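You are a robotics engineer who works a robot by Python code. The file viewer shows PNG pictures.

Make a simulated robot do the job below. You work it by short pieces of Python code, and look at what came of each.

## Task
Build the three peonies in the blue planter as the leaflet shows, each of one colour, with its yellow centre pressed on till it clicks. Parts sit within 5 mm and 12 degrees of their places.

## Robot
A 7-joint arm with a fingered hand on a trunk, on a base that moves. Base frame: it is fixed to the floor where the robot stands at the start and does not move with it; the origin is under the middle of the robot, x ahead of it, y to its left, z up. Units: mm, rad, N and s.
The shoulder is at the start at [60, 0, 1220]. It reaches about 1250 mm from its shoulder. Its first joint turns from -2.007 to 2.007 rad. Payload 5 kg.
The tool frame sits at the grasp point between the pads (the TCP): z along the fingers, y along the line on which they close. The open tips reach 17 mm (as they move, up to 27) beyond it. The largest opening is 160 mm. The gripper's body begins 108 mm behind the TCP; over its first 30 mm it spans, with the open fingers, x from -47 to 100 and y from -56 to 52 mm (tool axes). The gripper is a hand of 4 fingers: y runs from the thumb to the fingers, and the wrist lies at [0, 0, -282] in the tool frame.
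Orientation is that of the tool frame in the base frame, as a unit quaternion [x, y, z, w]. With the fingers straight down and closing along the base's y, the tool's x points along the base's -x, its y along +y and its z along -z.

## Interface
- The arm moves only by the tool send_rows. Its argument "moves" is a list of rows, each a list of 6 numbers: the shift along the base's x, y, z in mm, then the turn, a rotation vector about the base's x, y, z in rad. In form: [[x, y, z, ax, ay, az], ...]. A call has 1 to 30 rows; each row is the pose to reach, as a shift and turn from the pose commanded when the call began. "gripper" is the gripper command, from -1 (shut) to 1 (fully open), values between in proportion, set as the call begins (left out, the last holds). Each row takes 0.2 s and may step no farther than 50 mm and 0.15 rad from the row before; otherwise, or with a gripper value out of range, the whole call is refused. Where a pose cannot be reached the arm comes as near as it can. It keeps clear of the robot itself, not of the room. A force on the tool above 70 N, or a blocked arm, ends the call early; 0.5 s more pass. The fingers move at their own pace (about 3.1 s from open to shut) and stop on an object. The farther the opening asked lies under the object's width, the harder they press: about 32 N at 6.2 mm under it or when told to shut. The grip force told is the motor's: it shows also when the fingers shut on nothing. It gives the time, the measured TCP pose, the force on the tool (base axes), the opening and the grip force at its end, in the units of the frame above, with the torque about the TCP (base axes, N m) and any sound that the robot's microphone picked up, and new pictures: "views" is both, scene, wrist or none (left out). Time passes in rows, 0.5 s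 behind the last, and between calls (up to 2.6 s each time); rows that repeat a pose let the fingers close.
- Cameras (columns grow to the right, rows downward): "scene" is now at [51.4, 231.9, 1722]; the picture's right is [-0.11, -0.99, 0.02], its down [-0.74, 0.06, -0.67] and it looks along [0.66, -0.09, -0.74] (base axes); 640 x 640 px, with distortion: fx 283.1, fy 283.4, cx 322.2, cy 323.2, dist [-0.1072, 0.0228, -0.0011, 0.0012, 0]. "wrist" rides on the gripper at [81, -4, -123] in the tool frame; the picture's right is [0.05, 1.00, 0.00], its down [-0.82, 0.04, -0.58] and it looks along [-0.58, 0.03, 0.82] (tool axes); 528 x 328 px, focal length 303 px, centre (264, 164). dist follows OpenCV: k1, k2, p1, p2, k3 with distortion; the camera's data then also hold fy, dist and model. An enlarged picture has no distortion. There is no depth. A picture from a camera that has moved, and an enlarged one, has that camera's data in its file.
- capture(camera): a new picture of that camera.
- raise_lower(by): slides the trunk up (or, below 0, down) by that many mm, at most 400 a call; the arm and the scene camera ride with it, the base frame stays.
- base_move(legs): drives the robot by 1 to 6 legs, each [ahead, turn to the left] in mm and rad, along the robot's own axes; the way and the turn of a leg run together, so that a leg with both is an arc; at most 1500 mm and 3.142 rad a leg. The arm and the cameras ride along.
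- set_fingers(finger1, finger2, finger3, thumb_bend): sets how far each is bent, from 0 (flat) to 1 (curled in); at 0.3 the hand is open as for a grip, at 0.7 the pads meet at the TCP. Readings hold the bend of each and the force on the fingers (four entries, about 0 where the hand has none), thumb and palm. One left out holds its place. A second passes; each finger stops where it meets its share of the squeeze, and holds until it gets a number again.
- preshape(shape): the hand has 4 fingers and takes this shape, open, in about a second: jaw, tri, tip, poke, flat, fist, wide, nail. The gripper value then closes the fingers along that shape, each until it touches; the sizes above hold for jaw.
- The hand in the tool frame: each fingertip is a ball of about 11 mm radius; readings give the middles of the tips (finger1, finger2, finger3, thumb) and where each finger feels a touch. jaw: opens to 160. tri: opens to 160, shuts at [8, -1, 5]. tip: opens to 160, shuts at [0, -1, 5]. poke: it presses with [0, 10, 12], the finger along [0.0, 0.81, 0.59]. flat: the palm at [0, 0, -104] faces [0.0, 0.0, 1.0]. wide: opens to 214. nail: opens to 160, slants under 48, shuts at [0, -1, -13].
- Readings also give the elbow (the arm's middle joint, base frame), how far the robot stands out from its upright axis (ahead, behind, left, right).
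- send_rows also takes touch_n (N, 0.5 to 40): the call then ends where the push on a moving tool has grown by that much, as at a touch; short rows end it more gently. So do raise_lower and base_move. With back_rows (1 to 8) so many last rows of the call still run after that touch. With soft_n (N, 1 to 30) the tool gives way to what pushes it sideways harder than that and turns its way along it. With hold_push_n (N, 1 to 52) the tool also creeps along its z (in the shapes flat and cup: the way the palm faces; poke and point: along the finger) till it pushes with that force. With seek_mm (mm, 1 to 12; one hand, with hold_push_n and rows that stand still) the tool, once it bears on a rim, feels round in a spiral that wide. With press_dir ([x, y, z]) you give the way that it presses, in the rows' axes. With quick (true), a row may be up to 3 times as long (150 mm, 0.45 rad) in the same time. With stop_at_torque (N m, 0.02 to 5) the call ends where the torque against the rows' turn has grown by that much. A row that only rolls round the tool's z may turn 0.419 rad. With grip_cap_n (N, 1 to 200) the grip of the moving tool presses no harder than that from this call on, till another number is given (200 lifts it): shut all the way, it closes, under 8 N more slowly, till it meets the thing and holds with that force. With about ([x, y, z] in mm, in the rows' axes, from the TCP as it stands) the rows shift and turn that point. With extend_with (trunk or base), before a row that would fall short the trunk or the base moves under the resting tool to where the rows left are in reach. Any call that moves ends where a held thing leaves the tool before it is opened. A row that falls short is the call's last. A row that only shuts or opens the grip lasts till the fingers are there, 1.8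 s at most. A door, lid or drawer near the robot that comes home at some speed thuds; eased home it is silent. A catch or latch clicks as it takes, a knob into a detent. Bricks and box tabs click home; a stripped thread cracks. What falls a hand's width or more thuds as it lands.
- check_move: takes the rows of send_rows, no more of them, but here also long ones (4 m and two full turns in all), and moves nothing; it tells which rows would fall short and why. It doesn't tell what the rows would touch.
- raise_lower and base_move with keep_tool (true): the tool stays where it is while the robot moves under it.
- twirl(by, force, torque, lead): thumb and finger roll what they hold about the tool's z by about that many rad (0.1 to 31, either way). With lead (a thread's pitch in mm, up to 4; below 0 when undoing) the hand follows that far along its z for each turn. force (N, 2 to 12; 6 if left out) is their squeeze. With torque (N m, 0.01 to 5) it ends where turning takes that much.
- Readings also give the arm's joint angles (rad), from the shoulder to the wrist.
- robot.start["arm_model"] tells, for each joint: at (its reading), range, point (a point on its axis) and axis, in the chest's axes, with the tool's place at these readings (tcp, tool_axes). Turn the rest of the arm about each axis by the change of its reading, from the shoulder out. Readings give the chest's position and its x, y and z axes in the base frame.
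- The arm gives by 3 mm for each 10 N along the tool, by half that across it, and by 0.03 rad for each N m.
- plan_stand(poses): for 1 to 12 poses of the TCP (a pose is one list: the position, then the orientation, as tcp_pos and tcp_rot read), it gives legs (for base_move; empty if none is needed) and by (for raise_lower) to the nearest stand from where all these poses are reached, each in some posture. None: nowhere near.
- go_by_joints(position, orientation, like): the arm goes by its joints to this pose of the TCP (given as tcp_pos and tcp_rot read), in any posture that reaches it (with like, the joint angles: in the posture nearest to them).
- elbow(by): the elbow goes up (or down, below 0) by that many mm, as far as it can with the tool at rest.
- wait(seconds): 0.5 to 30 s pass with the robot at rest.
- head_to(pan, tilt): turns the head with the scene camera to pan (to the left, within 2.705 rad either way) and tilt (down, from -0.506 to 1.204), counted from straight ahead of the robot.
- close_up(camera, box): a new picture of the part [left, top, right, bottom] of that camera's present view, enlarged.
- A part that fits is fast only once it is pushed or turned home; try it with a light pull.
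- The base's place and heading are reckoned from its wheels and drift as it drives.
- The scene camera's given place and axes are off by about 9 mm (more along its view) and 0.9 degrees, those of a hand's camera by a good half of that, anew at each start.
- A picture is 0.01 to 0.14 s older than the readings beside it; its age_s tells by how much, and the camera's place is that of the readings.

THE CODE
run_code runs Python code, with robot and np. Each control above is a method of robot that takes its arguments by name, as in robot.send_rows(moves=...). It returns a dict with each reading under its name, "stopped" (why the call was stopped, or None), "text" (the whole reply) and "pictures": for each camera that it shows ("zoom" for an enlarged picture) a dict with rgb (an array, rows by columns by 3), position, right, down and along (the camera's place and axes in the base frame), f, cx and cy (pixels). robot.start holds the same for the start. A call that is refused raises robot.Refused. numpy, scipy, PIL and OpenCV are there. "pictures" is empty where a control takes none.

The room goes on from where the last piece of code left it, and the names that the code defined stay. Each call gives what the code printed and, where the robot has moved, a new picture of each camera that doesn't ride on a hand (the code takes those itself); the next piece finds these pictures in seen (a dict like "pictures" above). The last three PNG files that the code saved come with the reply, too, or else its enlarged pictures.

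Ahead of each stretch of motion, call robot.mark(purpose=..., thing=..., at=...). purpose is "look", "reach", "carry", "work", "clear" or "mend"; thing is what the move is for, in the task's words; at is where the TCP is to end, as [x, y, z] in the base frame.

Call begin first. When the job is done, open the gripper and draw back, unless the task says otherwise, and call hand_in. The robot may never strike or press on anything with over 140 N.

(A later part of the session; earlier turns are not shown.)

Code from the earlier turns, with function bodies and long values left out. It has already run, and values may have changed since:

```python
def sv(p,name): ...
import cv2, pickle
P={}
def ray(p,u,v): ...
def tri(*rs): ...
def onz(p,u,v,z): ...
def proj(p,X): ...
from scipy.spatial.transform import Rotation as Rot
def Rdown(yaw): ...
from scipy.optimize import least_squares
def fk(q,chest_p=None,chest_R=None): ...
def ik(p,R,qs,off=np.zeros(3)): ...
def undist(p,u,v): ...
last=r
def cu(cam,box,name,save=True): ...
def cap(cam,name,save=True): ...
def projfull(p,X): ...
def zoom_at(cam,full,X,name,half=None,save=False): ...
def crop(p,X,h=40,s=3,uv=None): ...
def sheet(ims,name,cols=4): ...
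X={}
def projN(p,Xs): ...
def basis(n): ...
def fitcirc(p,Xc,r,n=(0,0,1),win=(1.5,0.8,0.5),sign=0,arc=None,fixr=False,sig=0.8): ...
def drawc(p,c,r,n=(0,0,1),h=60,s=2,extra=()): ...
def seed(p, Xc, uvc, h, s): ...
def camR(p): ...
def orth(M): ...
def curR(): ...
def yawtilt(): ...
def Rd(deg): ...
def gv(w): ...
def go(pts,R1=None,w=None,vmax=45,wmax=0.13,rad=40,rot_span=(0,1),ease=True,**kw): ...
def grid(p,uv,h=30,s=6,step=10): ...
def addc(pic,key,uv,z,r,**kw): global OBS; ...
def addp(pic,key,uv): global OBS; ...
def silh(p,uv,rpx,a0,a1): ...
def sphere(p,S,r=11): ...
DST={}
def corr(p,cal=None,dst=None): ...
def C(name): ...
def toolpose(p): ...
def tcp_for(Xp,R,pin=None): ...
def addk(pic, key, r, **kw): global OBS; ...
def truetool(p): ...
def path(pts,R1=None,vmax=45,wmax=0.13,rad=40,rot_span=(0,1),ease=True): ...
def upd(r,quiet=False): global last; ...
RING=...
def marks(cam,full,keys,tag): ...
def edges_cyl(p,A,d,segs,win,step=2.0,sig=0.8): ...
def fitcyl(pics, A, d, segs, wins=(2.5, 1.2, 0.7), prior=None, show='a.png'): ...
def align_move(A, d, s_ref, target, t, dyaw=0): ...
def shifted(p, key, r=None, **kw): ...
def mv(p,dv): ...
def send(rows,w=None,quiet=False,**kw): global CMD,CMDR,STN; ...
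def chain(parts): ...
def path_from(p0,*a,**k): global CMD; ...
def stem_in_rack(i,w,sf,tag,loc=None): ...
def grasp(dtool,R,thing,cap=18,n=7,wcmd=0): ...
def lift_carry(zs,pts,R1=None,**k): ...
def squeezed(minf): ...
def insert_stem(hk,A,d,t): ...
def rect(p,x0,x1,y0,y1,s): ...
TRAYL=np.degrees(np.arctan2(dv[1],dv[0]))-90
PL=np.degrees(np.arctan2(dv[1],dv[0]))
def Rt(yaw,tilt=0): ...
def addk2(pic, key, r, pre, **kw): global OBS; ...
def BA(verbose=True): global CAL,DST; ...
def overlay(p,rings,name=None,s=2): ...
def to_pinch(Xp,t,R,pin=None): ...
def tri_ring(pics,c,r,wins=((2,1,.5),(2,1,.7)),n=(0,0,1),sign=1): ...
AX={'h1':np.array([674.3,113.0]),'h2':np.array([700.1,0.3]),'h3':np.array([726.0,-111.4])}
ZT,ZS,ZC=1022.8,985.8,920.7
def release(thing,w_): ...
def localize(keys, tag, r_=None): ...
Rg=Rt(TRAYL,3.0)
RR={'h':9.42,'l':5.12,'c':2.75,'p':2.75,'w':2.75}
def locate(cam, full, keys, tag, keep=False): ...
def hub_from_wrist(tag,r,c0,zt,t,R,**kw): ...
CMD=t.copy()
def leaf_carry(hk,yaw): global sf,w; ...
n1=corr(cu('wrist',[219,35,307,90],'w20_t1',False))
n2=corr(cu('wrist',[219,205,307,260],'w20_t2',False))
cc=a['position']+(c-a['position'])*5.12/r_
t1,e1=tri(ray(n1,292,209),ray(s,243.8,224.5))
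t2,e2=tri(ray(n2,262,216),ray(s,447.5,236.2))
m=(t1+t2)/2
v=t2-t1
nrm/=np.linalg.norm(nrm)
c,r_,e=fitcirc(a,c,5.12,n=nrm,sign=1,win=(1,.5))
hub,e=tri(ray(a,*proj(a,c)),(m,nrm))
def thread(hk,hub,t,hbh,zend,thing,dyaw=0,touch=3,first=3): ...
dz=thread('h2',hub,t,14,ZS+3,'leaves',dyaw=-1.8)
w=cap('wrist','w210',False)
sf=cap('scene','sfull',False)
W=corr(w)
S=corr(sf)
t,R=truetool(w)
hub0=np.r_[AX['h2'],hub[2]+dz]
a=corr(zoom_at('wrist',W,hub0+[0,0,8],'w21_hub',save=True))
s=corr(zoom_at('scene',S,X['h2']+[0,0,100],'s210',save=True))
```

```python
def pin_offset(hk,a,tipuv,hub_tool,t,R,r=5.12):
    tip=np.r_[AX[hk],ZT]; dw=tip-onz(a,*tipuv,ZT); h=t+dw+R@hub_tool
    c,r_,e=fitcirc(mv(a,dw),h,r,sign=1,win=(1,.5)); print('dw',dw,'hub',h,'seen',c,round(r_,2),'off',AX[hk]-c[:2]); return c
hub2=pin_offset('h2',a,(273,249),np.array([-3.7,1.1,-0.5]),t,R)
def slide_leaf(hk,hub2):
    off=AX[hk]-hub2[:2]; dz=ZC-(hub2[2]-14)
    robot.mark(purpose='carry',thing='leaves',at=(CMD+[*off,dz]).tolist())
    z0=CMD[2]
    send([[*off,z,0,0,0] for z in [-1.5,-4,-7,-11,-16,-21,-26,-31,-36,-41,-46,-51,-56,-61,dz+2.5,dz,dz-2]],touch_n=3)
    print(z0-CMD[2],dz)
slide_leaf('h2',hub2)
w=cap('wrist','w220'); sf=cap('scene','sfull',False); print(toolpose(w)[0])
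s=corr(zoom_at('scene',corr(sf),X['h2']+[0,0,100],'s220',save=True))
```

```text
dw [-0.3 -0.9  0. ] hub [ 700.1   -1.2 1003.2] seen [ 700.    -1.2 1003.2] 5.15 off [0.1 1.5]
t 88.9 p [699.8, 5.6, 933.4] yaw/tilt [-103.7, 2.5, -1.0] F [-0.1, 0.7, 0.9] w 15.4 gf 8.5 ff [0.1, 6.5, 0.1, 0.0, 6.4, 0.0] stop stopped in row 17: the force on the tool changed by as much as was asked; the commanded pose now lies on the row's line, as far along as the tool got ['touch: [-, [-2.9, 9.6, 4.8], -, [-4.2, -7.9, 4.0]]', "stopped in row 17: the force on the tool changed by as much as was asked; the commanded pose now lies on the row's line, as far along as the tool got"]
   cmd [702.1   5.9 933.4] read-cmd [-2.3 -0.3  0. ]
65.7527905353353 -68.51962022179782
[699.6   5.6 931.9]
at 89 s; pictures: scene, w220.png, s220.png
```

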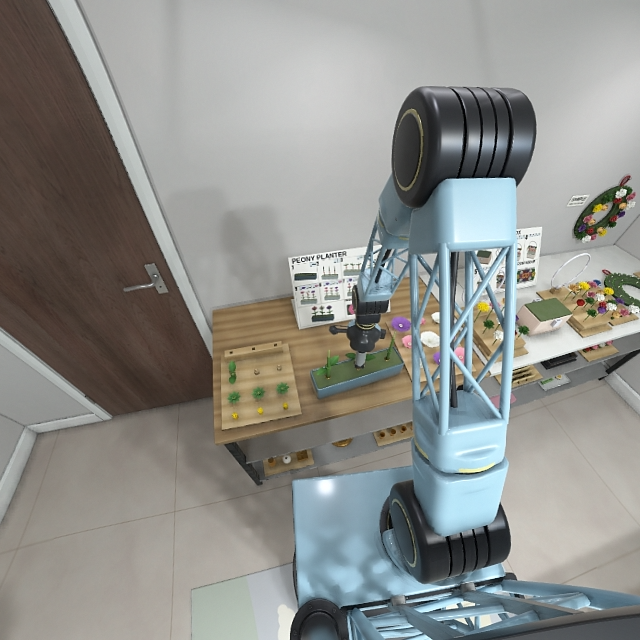

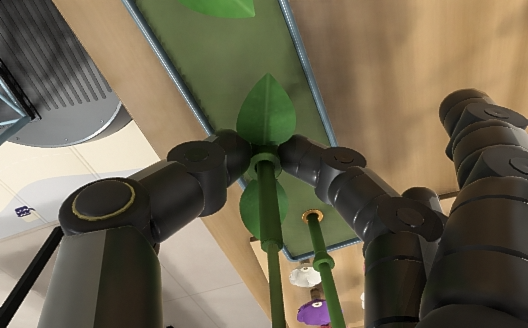

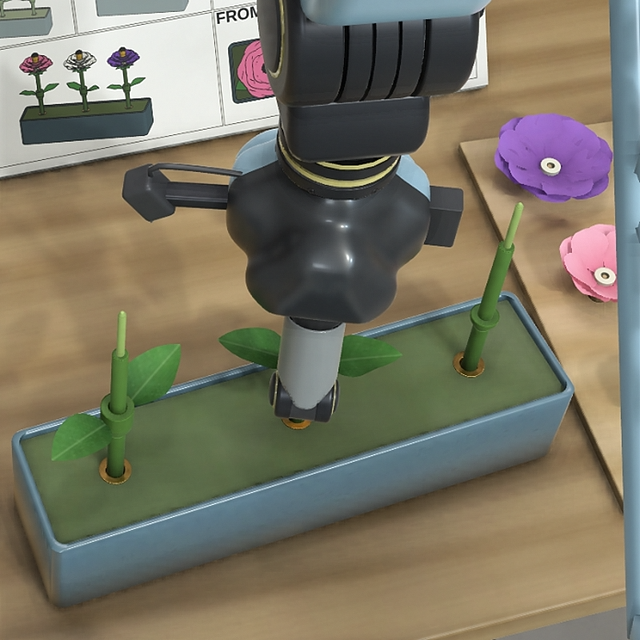

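```python
def resync():
    global CMD
    CMD=CMD+0.6*(np.array(last['tcp_pos'])-CMD)
release('leaves',38); resync()
PINCH=np.array([0.4,-0.5,4.6])
T=tcp_for(X['lf1']+[0,0,-6.5],Rg,PINCH)
robot.mark(purpose='reach',thing='leaves',at=T.tolist())
go([[CMD[0],CMD[1],1062],[720,230,1058],T+[0,0,100],T],Rg,rad=[30,80,60],vmax=45,rot_span=(0.2,0.85))
w=cap('wrist','w230'); sf=cap('scene','sfull',False)
print(toolpose(w)[0])
t,R=locate('wrist',w,['lf1'],'w23',keep=True); print(to_pinch(X['lf1']-[0,0,6.5],t,R))
s=corr(zoom_at('scene',corr(sf),X['lf1']+[0,0,30],'s230',save=True))
```

```text
t 90.6 p [699.8, 5.6, 933.3] yaw/tilt [-103.7, 2.5, -1.0] F [1.0, -0.8, 0.3] w 38.9 gf 0.0 ff [0.0, 0.0, 0.0, 0.0, 0.1, 0.1] stop None ['mean force: [-0.15, 0.14, 0.27]']
   cmd [702.1   5.9 933.4] read-cmd [-2.3 -0.3 -0.1]
t 96.2 p [740.1, 453.2, 834.8] yaw/tilt [6.9, -0.4, 2.5] F [0.2, 0.0, -0.4] w 39.0 gf 0.0 ff [0.1, 0.0, 0.0, 0.0, 0.1, 0.0] stop None []
   cmd [740.1 453.7 834.6] read-cmd [-0.  -0.5  0.2]
[739.9 454.4 833. ]
   lf1 [-1.1 -0.7] 5.08 0.025 
   wrist station [0.6 0.5 0.7] 0.6
   tool [740.5 454.9 833.7] -cmd [ 0.4  1.2 -0.9]
[ 0.5 -1.1 -1. ]
at 96 s; pictures: scene, w230.png, s230.png
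```

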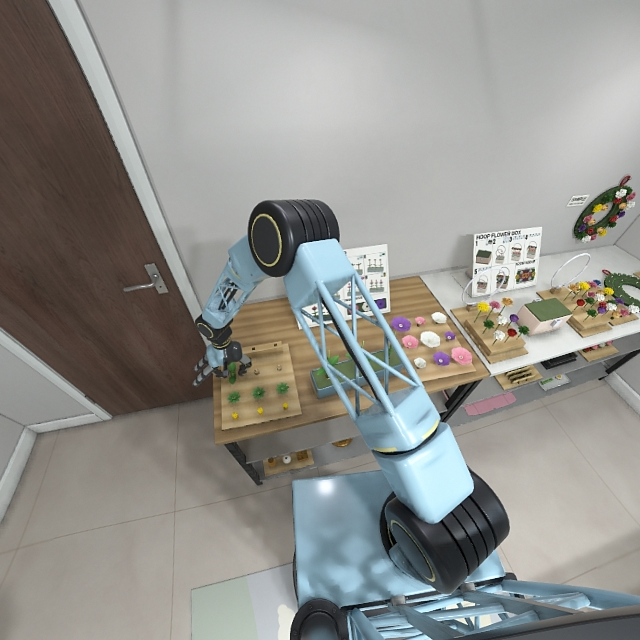

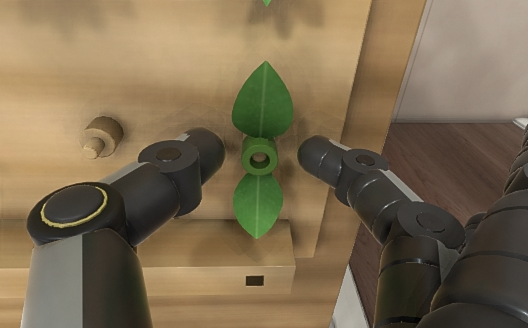

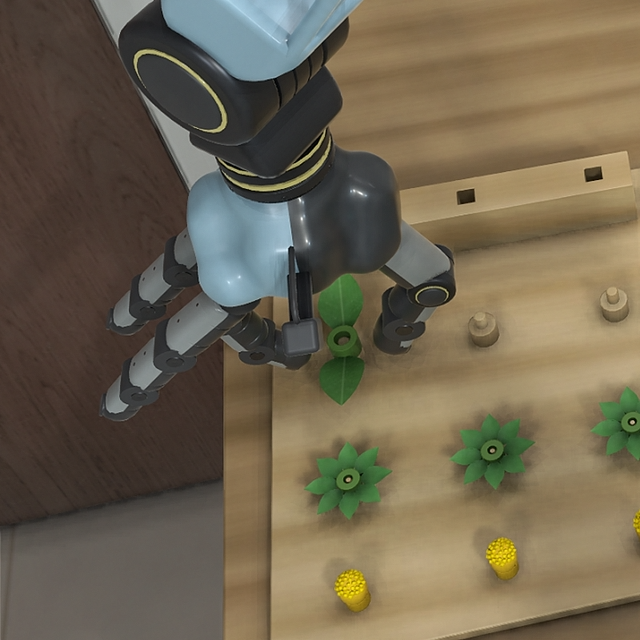

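```python
CMD=t.copy(); grasp([0,-1.5,0],R,'leaves',cap=14,n=6)
HUBT=np.array([1.2,0.5,-2.6])
if squeezed(10):
    leaf_carry('h3',PL+25)
    t,R=locate('wrist',w,['h3','purL'],'w24x'); locate('scene',sf,['h1','h2','h3'],'s24x')
    hub0=t+R@HUBT
    a=corr(zoom_at('wrist',corr(w),hub0,'w24_hub')); s=C('s200')
    hub=tri_ring([a,s],hub0,5.12,wins=((3,2,1,.5),(3,2,1,.7))); print('hub in tool',R.T@(hub-t),'off axis',hub[:2]-AX['h3'])
    sheet([drawc(a,hub,5.12,h=120,s=2),drawc(s,hub,5.12,h=40,s=6)],'a.png',2)
```

```text
t 97.9 p [740.7, 451.9, 835.1] yaw/tilt [6.9, -0.3, 2.6] F [0.9, -0.2, 1.1] w 16.5 gf 13.9 ff [0.0, 8.9, 0.0, 0.1, 8.3, 0.0] stop None ['mean force: [0.07, 0.42, 0.12]', 'touch: [-, [1.0, 8.7, 4.1], -, [-0.4, -9.7, 3.5]]']
   cmd [740.7 453.4 833.6] read-cmd [ 0.  -1.5  1.5]
t 102.9 p [726.8, -114.7, 1046.2] yaw/tilt [-51.6, 2.2, 1.6] F [0.1, 0.6, 0.0] w 16.3 gf 14.1 ff [0.0, 11.7, 0.0, 0.0, 11.7, 0.2] stop None ['touch: [-, [1.0, 9.9, 5.0], -, [-0.2, -10.7, 4.2]]']
   cmd [ 726.5 -112.6 1046.2] read-cmd [ 0.3 -2.1  0. ]
   h3 [0.8 0.5] 9.43 0.044 
   purL [0.6 0.3] 2.73 0.031 
   wrist station [-0.7 -0.4  0. ] 0.6
   tool [ 726.5 -114.4 1046.7] -cmd [-0.  -1.9  0.6]
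   h1 [-0.2  0.2] 9.37 0.092 
   h2 [-0.2  0.1] 9.48 0.161 
   h3 [-0.   0.1] 9.49 0.199 
   scene station [ 0. -0. -0.] 0.1
   ring [ 726.  -114.3 1049.3] 5.15 0.031
   ring [ 725.8 -113.8 1049.3] 5.04 0.069
   tri [ 725.9 -114.  1049.4] [0.2 0.2]
hub in tool [ 0.7 -0.1 -2.7] off axis [-0.1 -2.6]
at 103 s; pictures: scene, w200.png, s200.png, a.png
```

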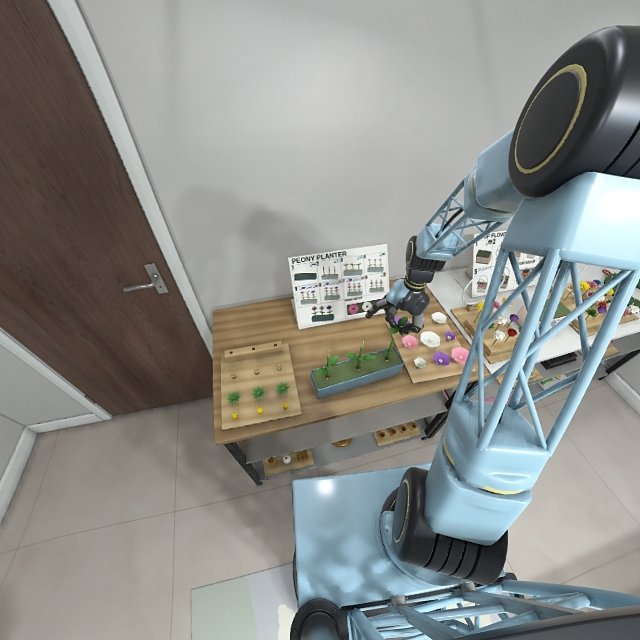

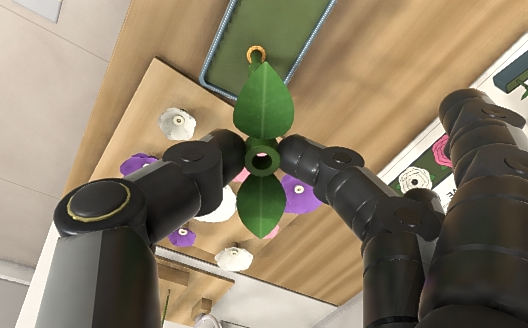

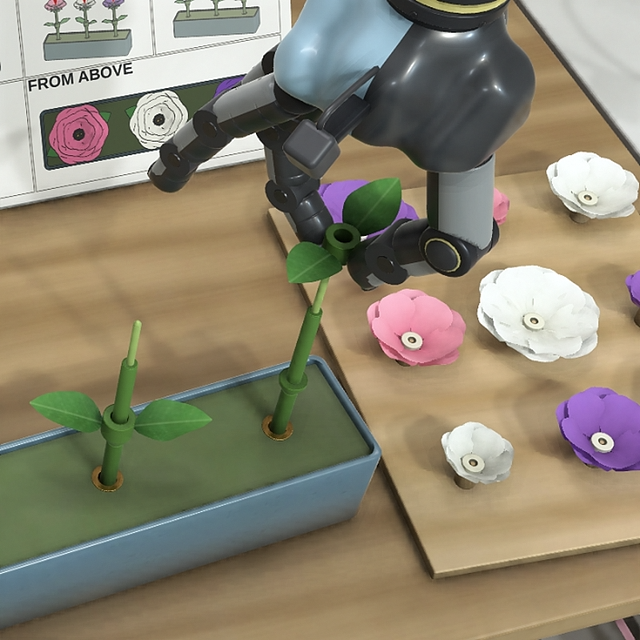

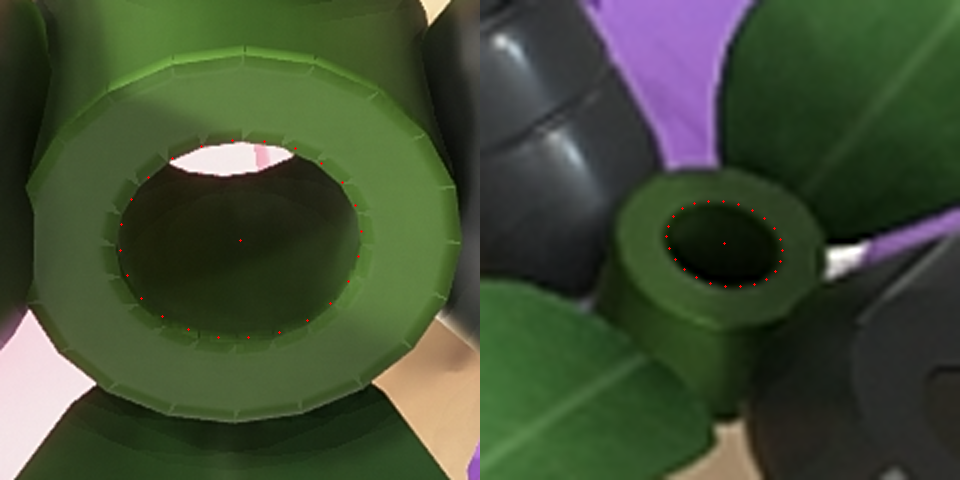

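```python
ht=R.T@(hub-t)
dz=thread('h3',hub,t,14,ZS+3,'leaves')
w=cap('wrist','w250',False); sf=cap('scene','sfull',False); print(toolpose(w)[0])
W=corr(w);S=corr(sf); t,R=truetool(w)
hub0=np.r_[AX['h3'],hub[2]+dz]
a=corr(zoom_at('wrist',W,hub0+[0,0,8],'w25_hub',save=True)); s=corr(zoom_at('scene',S,X['h3']+[0,0,100],'s250'))
print(proj(a,np.r_[AX['h3'],ZT]))
ds=shifted(s,'h3'); c,r_,e=fitcirc(mv(s,ds),t+R@ht,5.12,sign=1,win=(2,1,.7)); print(c,r_,e)
```

```text
t 105.3 p [727.5, -112.2, 1001.4] yaw/tilt [-51.6, 2.3, 1.6] F [-0.4, -0.1, 0.6] w 16.3 gf 13.9 ff [0.0, 11.6, 0.0, 0.0, 11.7, 0.0] stop None ['touch: [-, [1.0, 8.8, 4.8], -, [0.1, -9.6, 4.1]]']
   cmd [ 726.6 -109.9  999.6] read-cmd [ 0.9 -2.3  1.8]
[ 725.8 -113.6 1001. ]
[272.6 257.6]
   h3 shift [-0.1  0.1] r 9.5 e 0.185
[ 725.4 -112.2 1003.7] 5.156462750519647 0.09764441056397022
at 105 s; pictures: scene, w25_hub.png
```

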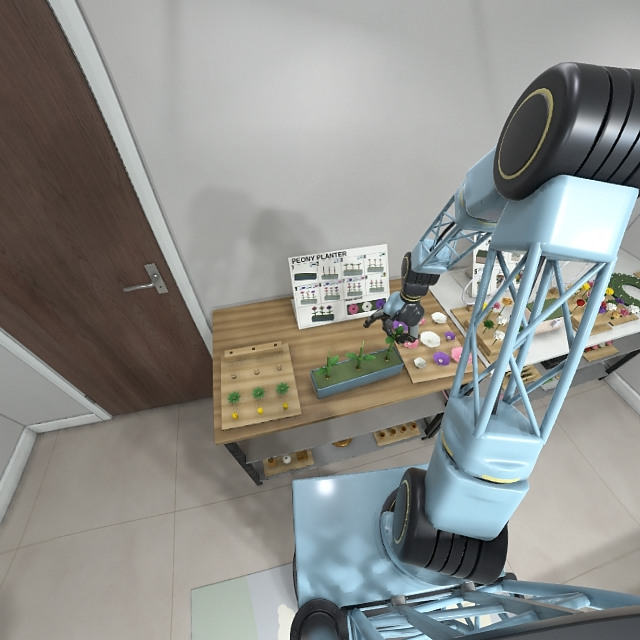

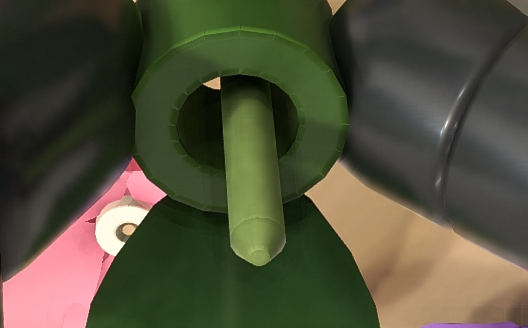

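```python
hub2=pin_offset('h3',a,(258.5,257.5),ht,t,R)
hub2[:2]=(hub2[:2]+c[:2])/2
slide_leaf('h3',hub2)
w=cap('wrist','w260',False); sf=cap('scene','sfull',False); print(toolpose(w)[0])
s=corr(zoom_at('scene',corr(sf),X['h3']+[0,0,100],'s260',save=True))
# calyx shape from earlier views
def topview(p,c,half,s=8,z=None):
    xs=np.arange(-half,half,1/s); G=np.zeros((len(xs),len(xs),3)); G[...,0]=c[0]-xs[:,None]; G[...,1]=c[1]-xs[None,:]; G[...,2]=c[2] if z is None else z
    uv=projN(p,G).astype(np.float32); return cv2.remap(p['rgb'],uv[...,0],uv[...,1],cv2.INTER_CUBIC)
sheet([P['w2_cx3']['rgb'],P['w8_cx3']['rgb'],P['w11_cx2']['rgb'],P['w8_cx2']['rgb']],'a.png',2)
```

```text
dw [0.8 0.7 0. ] hub [ 726.1 -112.5 1003.7] seen [ 726.2 -112.8 1003.7] 5.16 off [-0.2  1.4]
t 109.1 p [726.6, -111.0, 931.1] yaw/tilt [-51.6, 2.3, 1.6] F [0.1, 0.5, 2.6] w 16.4 gf 14.4 ff [0.1, 12.1, 0.0, 0.1, 12.1, 0.0] stop None ['touch: [-, [0.9, 7.9, 5.1], -, [0.0, -10.3, 4.0]]']
   cmd [ 726.8 -108.8  928.6] read-cmd [-0.2 -2.2  2.5]
70.99120000000005 -68.99120363224802
[ 725.3 -111.   929.9]
at 109 s; pictures: scene, s260.png, a.png
```

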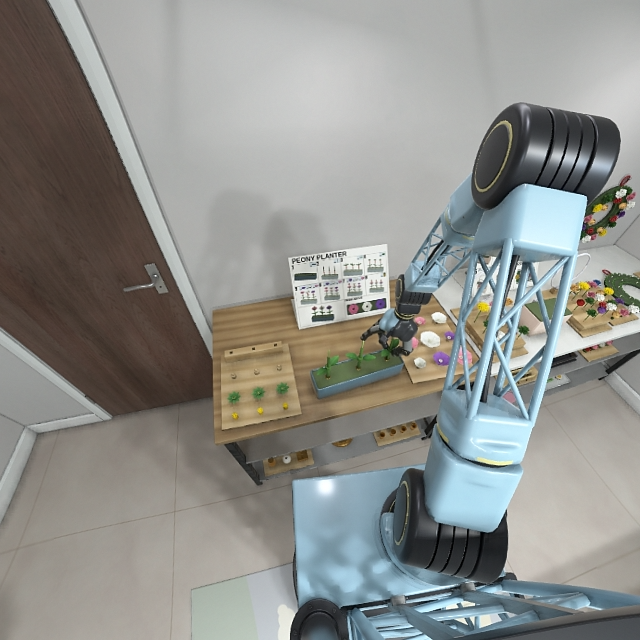

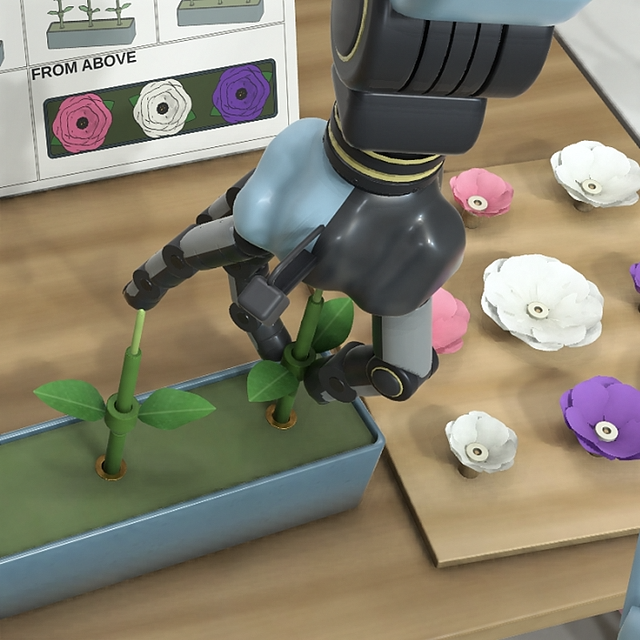

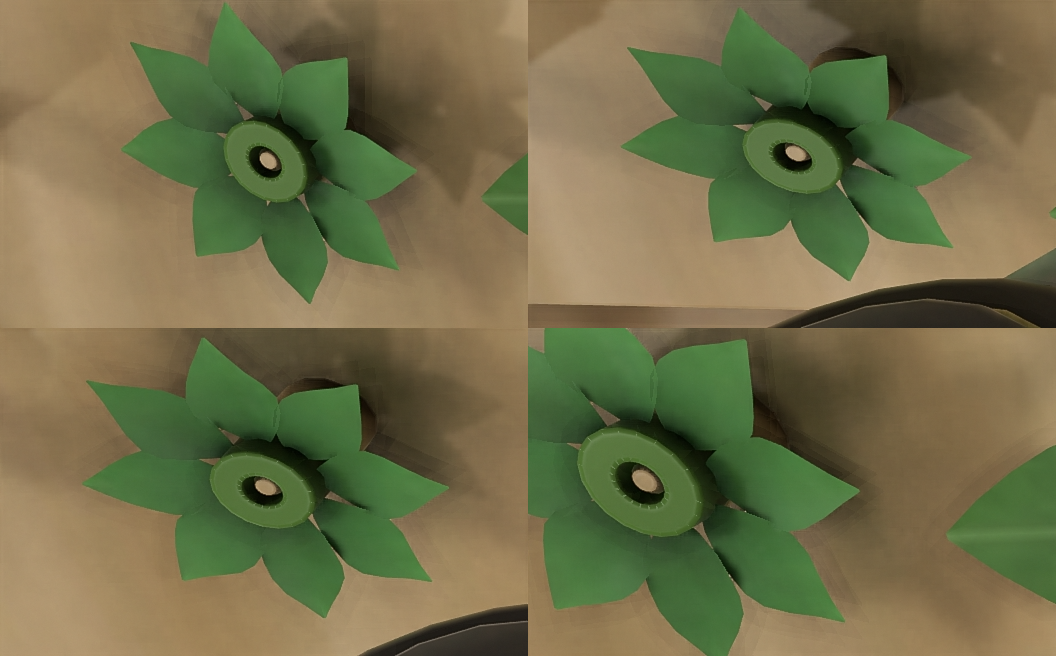

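```python
BA(['cx1','cx2','cx3','h1','h2','h3'])
a=C('w2_cx3');b=C('w8_cx3')
pa_=[(225,2),(347,58),(416,171),(398,269),(310,303),(196,255),(122,149),(131,42)]
pb_=[(740,8),(886,56),(971,157),(952,247),(850,280),(714,241),(621,146),(627,47)]
for u,v in zip(pa_,pb_):
    x,e=tri(ray(a,*u),ray(b,v[0]-528,v[1])); q=x-X['cx3']; print(q,'r',np.hypot(*q[:2]).round(1),'ang',(np.degrees(np.arctan2(q[1],q[0]))).round(1),np.round(e,2))
for u,v in [((280,93),(808,72)),((346,131),(888,120)),((262,237),(790,220)),((197,187),(717,179))]:
    x,e=tri(ray(a,*u),ray(b,v[0]-528,v[1])); q=x-X['cx3']; print('notch',q,'r',np.hypot(*q[:2]).round(1),'ang',(np.degrees(np.arctan2(q[1],q[0]))).round(1),np.round(e,2))
overlay(b,[(X['cx3'],7),(X['cx3']-[0,0,5],7),(X['cx3']-[0,0,22],7)],'a.png')
sheet([topview(C('s1_cx%d'%i),X['cx%d'%i],32,6) for i in (1,2,3)],'b.png',3)
```

```text
cost 16.3 rms 0.11 worst [(('w2_tip3', 'sh3'), 0.44), (('w3_col3', 'col3'), 0.3)] wrist [ 0.2 -2.3 -8. ] [0.01, 0.16, -0.06] sd [0.4 0.7 1.1] scene [ 0.2 -0.5  7.1]
stations {}
cx1 [645.3 440.9 829.3] [0.5 0.5 1.3]
cx2 [655.9 356.6 829.2] [0.4 0.4 1.3]
cx3 [666.5 272.3 829.3] [0.4 0.4 1.3]
h1 [674.4 112.  868. ] [0.4 0.4 1.3]
h2 [700.3   0.  868.1] [0.5 0.5 1.3]
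h3 [ 726.3 -111.9  868.1] [0.5 0.5 1.3]
[-3.  25.7 -1.1] r 25.9 ang 96.6 [0.1 0.1]
[16.1 20.4 -1.3] r 26.0 ang 51.7 [0. 0.]
[25.5  3.  -1.6] r 25.7 ang 6.6 [0.1 0.1]
[ 20.3 -15.8  -1.4] r 25.7 ang -37.8 [0. 0.]
[  3.3 -25.6  -1.6] r 25.8 ang -82.7 [0. 0.]
[-15.8 -20.2  -1.2] r 25.7 ang -128.0 [0. 0.]
[-25.4  -3.1  -1.4] r 25.6 ang -173.0 [0. 0.]
[-20.2  15.9  -1.3] r 25.7 ang 141.9 [0.1 0.1]
notch [-0.3  9.7 -9.2] r 9.7 ang 92.1 [0.1 0.1]
notch [13.7  7.3 -2.7] r 15.5 ang 28.2 [0.1 0.1]
notch [ -4.  -14.9  -2.3] r 15.4 ang -105.1 [0.1 0.1]
notch [-13.1  -7.5  -1.4] r 15.1 ang -150.4 [0.3 0.3]
at 109 s; pictures: a.png, b.png
```

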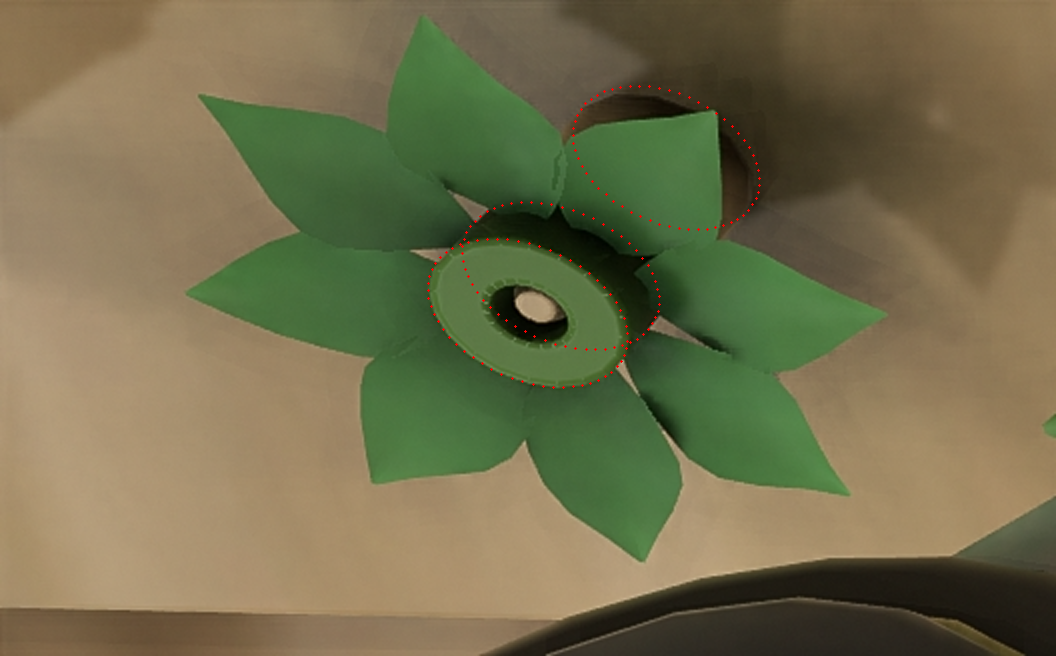

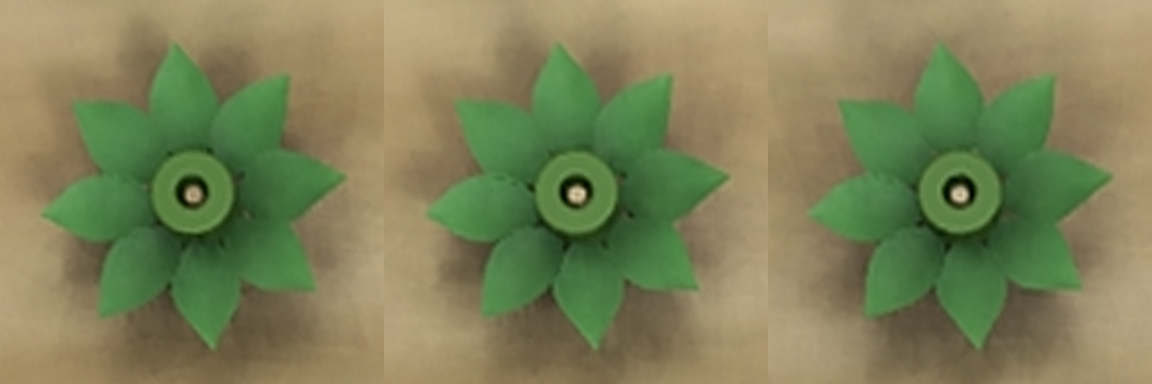

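```python
AX={'h1':X['h1'][:2]+[0,.3],'h2':X['h2'][:2]+[0,-.3],'h3':X['h3'][:2]+[0,.1]}
ZT=X['h2'][2]+154.3; ZS=ZT-37; ZC=X['h2'][2]+52.2
release('leaves',38); resync()
PINCH=np.array([0.3,-1.0,5.0])
Rg=Rt(TRAYL-22.5,1.5)
T=tcp_for(X['cx3']+[0,0,-2],Rg,PINCH)
robot.mark(purpose='reach',thing='calyx',at=T.tolist())
go([[CMD[0],CMD[1],1065],[690,170,1062],T+[0,0,150],T+[0,0,30]],Rg,w=66,rad=[30,50,60],vmax=45,rot_span=(0.2,0.85))
w=cap('wrist','w270'); sf=cap('scene','sfull',False)
print(toolpose(w)[0])
t,R=locate('wrist',w,['cx3','cx2'],'w27',keep=True); print(to_pinch(X['cx3']-[0,0,2],t,R))
s=corr(zoom_at('scene',corr(sf),X['cx3']+[0,0,30],'s270',save=True))
```

```text
t 110.7 p [727.0, -111.0, 931.0] yaw/tilt [-51.6, 2.3, 1.6] F [-0.1, -1.0, 0.4] w 39.2 gf 0.2 ff [0.0, 0.0, 0.1, 0.0, 0.0, 0.0] stop None ['mean force: [0.0, -0.08, 0.93]']
   cmd [ 726.8 -108.8  928.6] read-cmd [ 0.2 -2.2  2.4]
t 114.7 p [666.9, 274.7, 862.9] yaw/tilt [-15.4, 0.4, 1.2] F [-0.7, 0.4, 0.1] w 65.7 gf 0.0 ff [0.1, 0.0, 0.0, 0.0, 0.1, 0.1] stop None []
   cmd [667.  273.1 862.3] read-cmd [-0.1  1.6  0.6]
[666.4 273.3 862.4]
   cx3 [ 0.1 -0.4] 2.74 0.013 
   cx2 [ 0.2 -0.7] 2.75 0.011 
   wrist station [-0.3  0.5  0.3] 0.3
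   tool [666.1 273.8 862.7] -cmd [-0.9  0.7  0.4]
[-1.  -1.2 30.4]
at 115 s; pictures: scene, w270.png, s270.png
```

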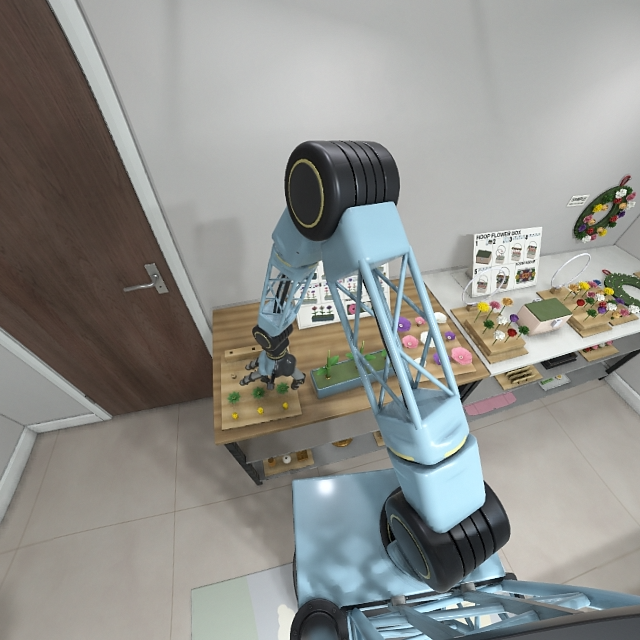

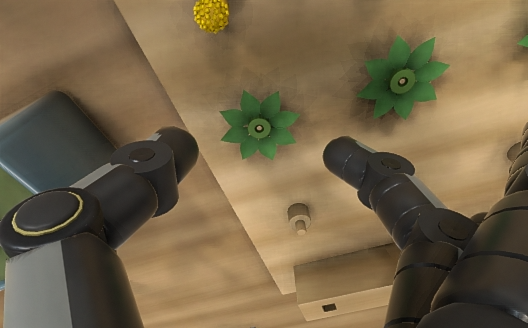

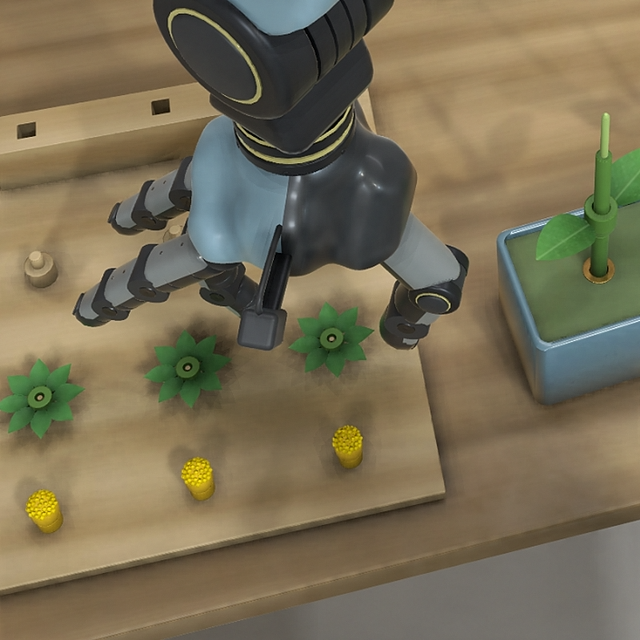

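```python
CMD=t.copy()
dd=R@to_pinch(X['cx3']-[0,0,2],t,R)
robot.mark(purpose='reach',thing='calyx',at=(CMD+dd).tolist())
go([CMD+dd],None,vmax=12)
send([[0]*6],w=0,grip_cap_n=8)
squeezed(5)
print(last['fingertips'])
w=cap('wrist','w280',False); print(toolpose(w)[0]); zoom_at('wrist',corr(w),X['cx3'],'w28_z',half=100,save=True)
```

```text
t 115.8 p [667.5, 272.4, 832.3] yaw/tilt [-15.4, 0.4, 1.2] F [-0.1, -0.5, 0.1] w 65.7 gf 0.0 ff [0.1, 0.0, 0.0, 0.0, 0.1, 0.0] stop None []
   cmd [667.  273.1 832.3] read-cmd [ 0.5 -0.7 -0. ]
t 117.7 p [667.6, 272.8, 832.5] yaw/tilt [-15.4, 0.4, 1.2] F [0.5, 1.3, 1.0] w 42.0 gf 7.9 ff [0.1, 7.5, 0.0, 0.1, 6.4, 0.0] stop None ['mean force: [0.07, 0.31, 0.01]', 'touch: [-, [-0.2, 21.1, 4.4], -, [0.2, -23.2, 5.0]]']
   cmd [667.  273.1 832.3] read-cmd [ 0.6 -0.3  0.2]
[[30.5, 114.0, -5.8], [0.8, 29.3, 6.0], [-30.2, 114.4, -5.8], [0.3, -35.2, 3.4]]
[667.3 272.7 831.4]
at 118 s; pictures: scene, w28_z.png
```

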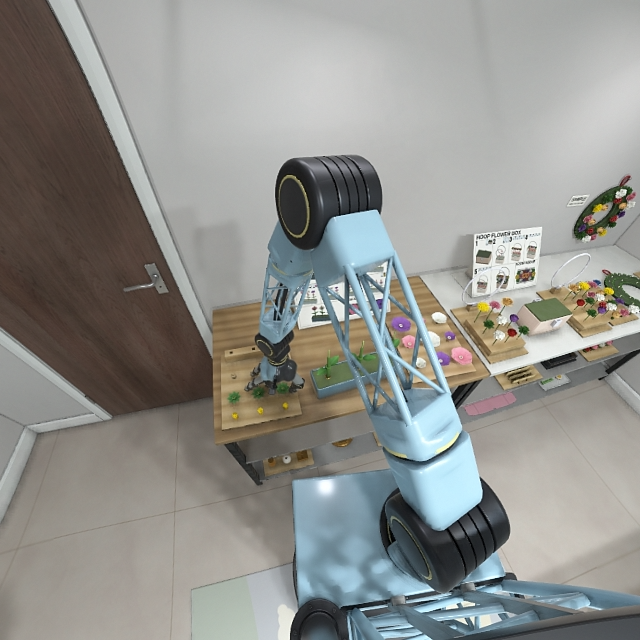

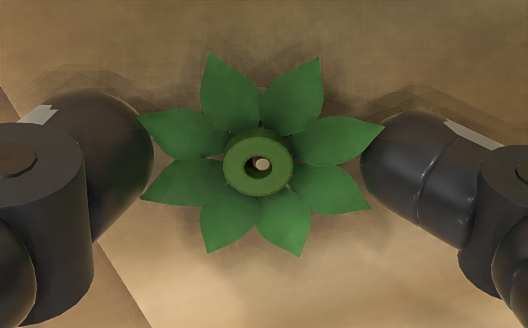

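```python
def ring_carry(hk,Rp,hubt,thing,via,hover=16,zt=1066,lift=(3,9,20),span=(0.05,0.85),rad=None):
    global w,sf
    T=tcp_for([*AX[hk],ZT+hover],Rp,np.array(hubt))
    robot.mark(purpose='carry',thing=thing,at=T.tolist())
    lift_carry(lift,via+[[T[0],T[1],max(zt,T[2]+12)],T],Rp,rad=rad or [60]*len(via)+[18],rot_span=span)
    w=cap('wrist','wc'); sf=cap('scene','sfull',False)
    zoom_at('scene',corr(sf),X[hk]+[0,0,120],'sc',save=True)
def ring_measure(hk,hubt,wk,r=2.75):
    t,R=locate('wrist',w,wk,'wm'); locate('scene',sf,['h1','h2','h3'],'sm')
    hub0=t+R@np.array(hubt)
    a=corr(zoom_at('wrist',corr(w),hub0,'wm_hub')); s=C('sc')
    hub=tri_ring([a,s],hub0,r,wins=((2.4,1.6,1,.5),(2.2,1.5,1,.7))); print('hub in tool',R.T@(hub-t),'off axis',hub[:2]-AX[hk],'above tip',hub[2]-ZT)
    sheet([drawc(a,hub,r,h=120,s=2,extra=[(hub,7)]),drawc(s,hub,r,h=40,s=6,extra=[(hub,7)])],'a.png',2)
    return hub,t,R
HC=[0,-2.3,3.0]
Rp=Rt(-54.5,1.5)
ring_carry('h1',Rp,HC,'calyx',[[CMD[0],CMD[1],960],[CMD[0],CMD[1]-30,1062]])
hub,t,R=ring_measure('h1',HC,['h1'])
```

```text
t 120.9 p [678.6, 114.3, 1041.0] yaw/tilt [-54.3, 1.0, 0.5] F [-0.5, -0.7, 0.0] w 41.8 gf 7.6 ff [0.1, 6.7, 0.0, 0.0, 6.7, 0.0] stop None ['touch: [-, [0.2, 21.3, 5.4], -, [-0.7, -24.2, 4.9]]']
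   cmd [ 676.2  113.6 1041.4] read-cmd [ 2.4  0.7 -0.4]
   h1 [1.7 0.8] 8.53 0.305 DROPPED
   wrist station [0. 0. 0.] 0.0
   tool [ 678.1  115.1 1039.5] -cmd [ 1.8  1.5 -1.9]
   h1 [-0.1 -0. ] 9.44 0.104 
   h2 [-0. -0.] 9.41 0.132 
   h3 [-0.   0.1] 9.51 0.16 
   scene station [-0.  0.  0.] 0.0
   ring [ 677.3  113.3 1036.4] 2.76 0.063
   ring [ 677.7  112.8 1036.4] 2.74 0.065
   tri [ 677.7  112.9 1036.1] [0.3 0.3]
hub in tool [-1.6 -1.7  3.3] off axis [3.2 0.6] above tip 13.747058191648875
at 121 s; pictures: scene, wc.png, sc.png, a.png
```

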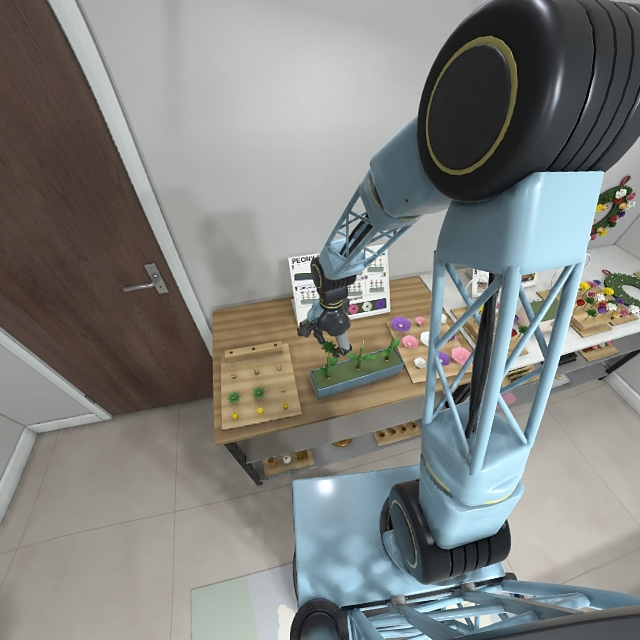

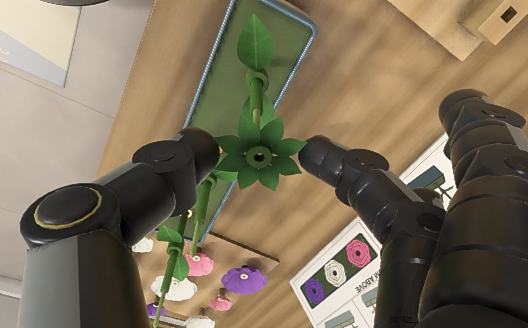

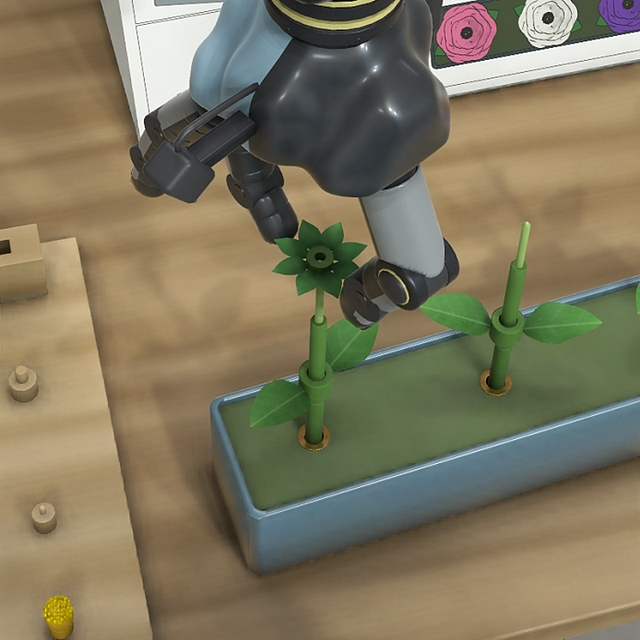

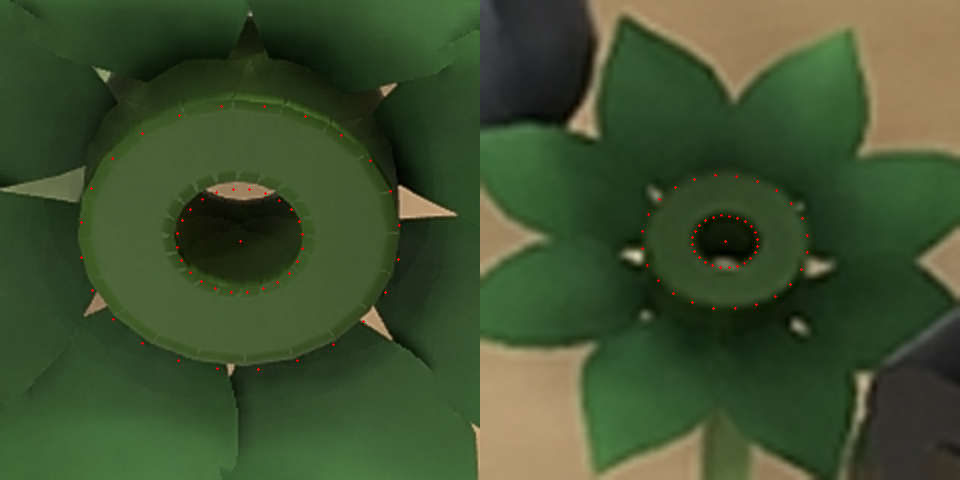

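```python
def joint(hk,hubt,wk,r=2.75,n=None,sd_t=(1.5,1.5,1.0),stem=True,swin=(2.2,1.5,1,.7),use_scene=True):
    # hub of the held part and the wrist camera's offset, from both cameras, far landmarks and the stem's edges
    DST.pop(('wrist',w['st']),None); W=corr(w); t,R=truetool(w); obs=[]
    for k in wk:
        p=corr(zoom_at('wrist',W,X[k],'wm_'+k)); r0,kw=RING[k[0]]; kw=dict(kw); kw['win']=(3,2,1,.6) if k[0] in 'hl' else (2.4,1.6,1,.6)
        c,r_,e=fitcirc(p,X[k],r0,**kw); ok=abs(r_/RR[k[0]]-1)<.05 and e<.1
        print('  ',k,(c-X[k])[:2],round(r_,2),round(e,3),'' if ok else 'DROPPED')
        if ok: obs.append((X[k],c-p['position']))
    E=np.zeros((0,4)); A=np.r_[AX[hk],ZC]; up=np.array([0,0,1.])
    if stem:
        ps=corr(zoom_at('wrist',W,A+[0,0,40],'wm_stem')); E=edges_cyl(ps,A,up,[(20,62,4.5)],2.0,step=1.5); D=np.array([ray(ps,*e[:2])[1] for e in E]).reshape(-1,3)
    hub0=t+R@np.array(hubt,float); nn=(0,0,1) if n is None else n
    a=corr(zoom_at('wrist',W,hub0,'wm_hub')); ca,ra,ea=fitcirc(a,hub0,r,n=nn,sign=1,win=(2.4,1.6,1,.5))
    s=C('sc'); cs,rs_,es=fitcirc(s,ca,r,n=nn,sign=1,win=swin); so,sdv=ray(s,*proj(s,cs))
    use_scene=use_scene and abs(rs_/r-1)<.12 and es<.22
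    print('   wrist ring',ca,round(ra,2),round(ea,3),'scene ring',cs,round(rs_,2),round(es,3),use_scene,'edges',len(E))
    pos=W['position']; va=ca-pos; tr=np.array(last['tcp_pos'])-t
    def f(x):
        Rr=Rot.from_rotvec(x[3:6]); h=x[6:]; pp=pos+x[:3]; rr=[x[:3]/.9,x[3:6]/.0012,(x[:3]-tr)/1.6]
        for Xk,v in obs: vv=Rr.apply(v); rr.append(np.cross(Xk-pp,vv/np.linalg.norm(vv))/.4)
        if len(E)>5:
            nrm=np.cross(up,Rr.apply(D)); nrm/=np.linalg.norm(nrm,axis=1)[:,None]; q=(nrm@(pp-A))*E[:,2]-4.5
            rr.append(np.tanh(q/.5)*.5/(.2*np.sqrt(len(E))))
        vv=Rr.apply(va); rr.append(np.cross(h-pp,vv/np.linalg.norm(vv))/.1)
        if use_scene: rr.append(np.cross(h-so,sdv)/.25)
        rr.append((R.T@(h-t-x[:3])-hubt)/np.array(sd_t))
        return np.concatenate(rr)
    so_=least_squares(f,np.r_[np.zeros(6),ca],x_scale=[1,1,1,.001,.001,.001,1,1,1]); x=so_.x
    sd=np.sqrt(np.diag(np.linalg.inv(so_.jac.T@so_.jac)))[6:]
    DST[('wrist',w['st'])]=x[:6]; t,R=truetool(w); hub=x[6:]
    print('   station',x[:3],'cost',round(so_.cost,1),'hub',hub,'sd',sd,'in tool',R.T@(hub-t),'OFF AXIS',hub[:2]-AX[hk],'above tip',round(hub[2]-ZT,1))
    a=corr(P['wm_hub']); sheet([drawc(a,hub,r,n=nn,h=120,s=2,extra=[(hub,7)]),drawc(s,hub,r,n=nn,h=40,s=6,extra=[(hub,7)])],'a.png',2)
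    return hub,t,R
p=corr(P['w28_z']); t0,R0=truetool(P['w280']); c,r_,e=fitcirc(p,X['cx3'],2.75,sign=1,win=(2,1,.5)); print('at grasp',R0.T@(c-t0),r_)
hub,t,R=joint('h1',R0.T@(c-t0),['purL','pinkM','pinkS','whL'])
```

```text
at grasp [-0.1 -1.8  2.1] 2.7491067417859343
   purL [0.3 2.9] 2.69 0.04 
   pinkM [0.8 2.9] 2.68 0.033 
   pinkS [0.3 3.4] 2.63 0.068 
   whL [0.7 3.4] 2.69 0.059 
   wrist ring [ 676.9  113.8 1037.3] 2.74 0.055 scene ring [ 677.1  112.9 1037.3] 2.73 0.067 True edges 54
   station [-0.8 -0.9  1. ] cost 3.1 hub [ 675.8  113.  1039. ] sd [0.4 0.3 0.6] in tool [-0.  -1.8  1.5] OFF AXIS [1.3 0.7] above tip 16.6
at 121 s; pictures: a.png
```

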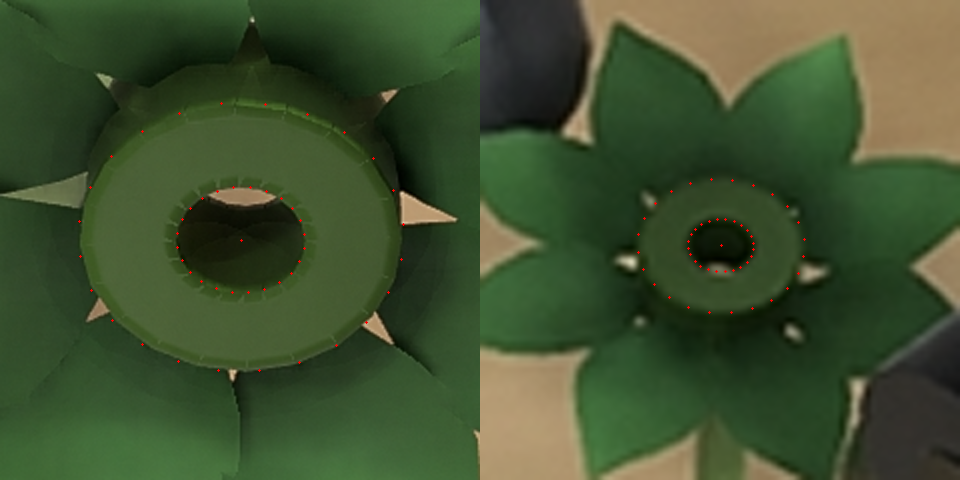

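```python
def put_ring(hk,hub,t,ztop,thing,over=1.5,touch=2,Rr=None):
    # lower the held ring until its hub's top is at ztop
    Rr=Rr or Rot.identity(); rv=Rr.as_rotvec(); new=t+Rr.apply(hub-t); off=AX[hk]-new[:2]; dz=ztop-new[2]
    robot.mark(purpose='carry',thing=thing,at=(CMD+[*off,dz]).tolist())
    zs=[-1.5,-4.5,-8.0]
    while zs[-1]-4.5>dz+2: zs.append(zs[-1]-(3.5 if len(zs)<6 else 5))
    rows=([[*(off*.55),-.5,*(rv*.55)]] if np.linalg.norm(off)>3 or np.linalg.norm(rv)>.03 else [])+[[*off,z,*rv] for z in zs+[dz]+([dz-over] if over else [])]
    z0=last['tcp_pos'][2]; send(rows,touch_n=touch); print('   went',round(last['tcp_pos'][2]-z0,1),'of',round(dz,1))
def look(hk,tag='v'):
    global w,sf
    w=cap('wrist',tag+'w',False); sf=cap('scene','sfull',False); t,R=toolpose(w); print('   cam tool',t)
    a=zoom_at('wrist',corr(w),t+R@np.array([0,-1,0]),tag+'wz',half=130); s=zoom_at('scene',corr(sf),X[hk]+[0,0,110],tag+'s')
    sheet([a['rgb'],s['rgb'][120:500,60:588]],'b.png',2)
put_ring('h1',hub,t,ZS+5.5,'calyx')
look('h1')
```

```text
t 124.0 p [674.3, 112.2, 991.3] yaw/tilt [-54.2, 1.0, 0.5] F [-0.2, 0.4, 0.3] w 30.9 gf 8.2 ff [0.0, 0.6, 0.0, 0.0, 0.4, 0.0] stop None ['touch: [-, [-0.8, 13.9, -3.8], -, [0.0, -18.6, -9.6]]']
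   cmd [674.9 112.9 991.8] read-cmd [-0.6 -0.7 -0.5]
   went -49.7 of -48.1
   cam tool [675.  111.8 990.2]
at 124 s; pictures: scene, b.png
```

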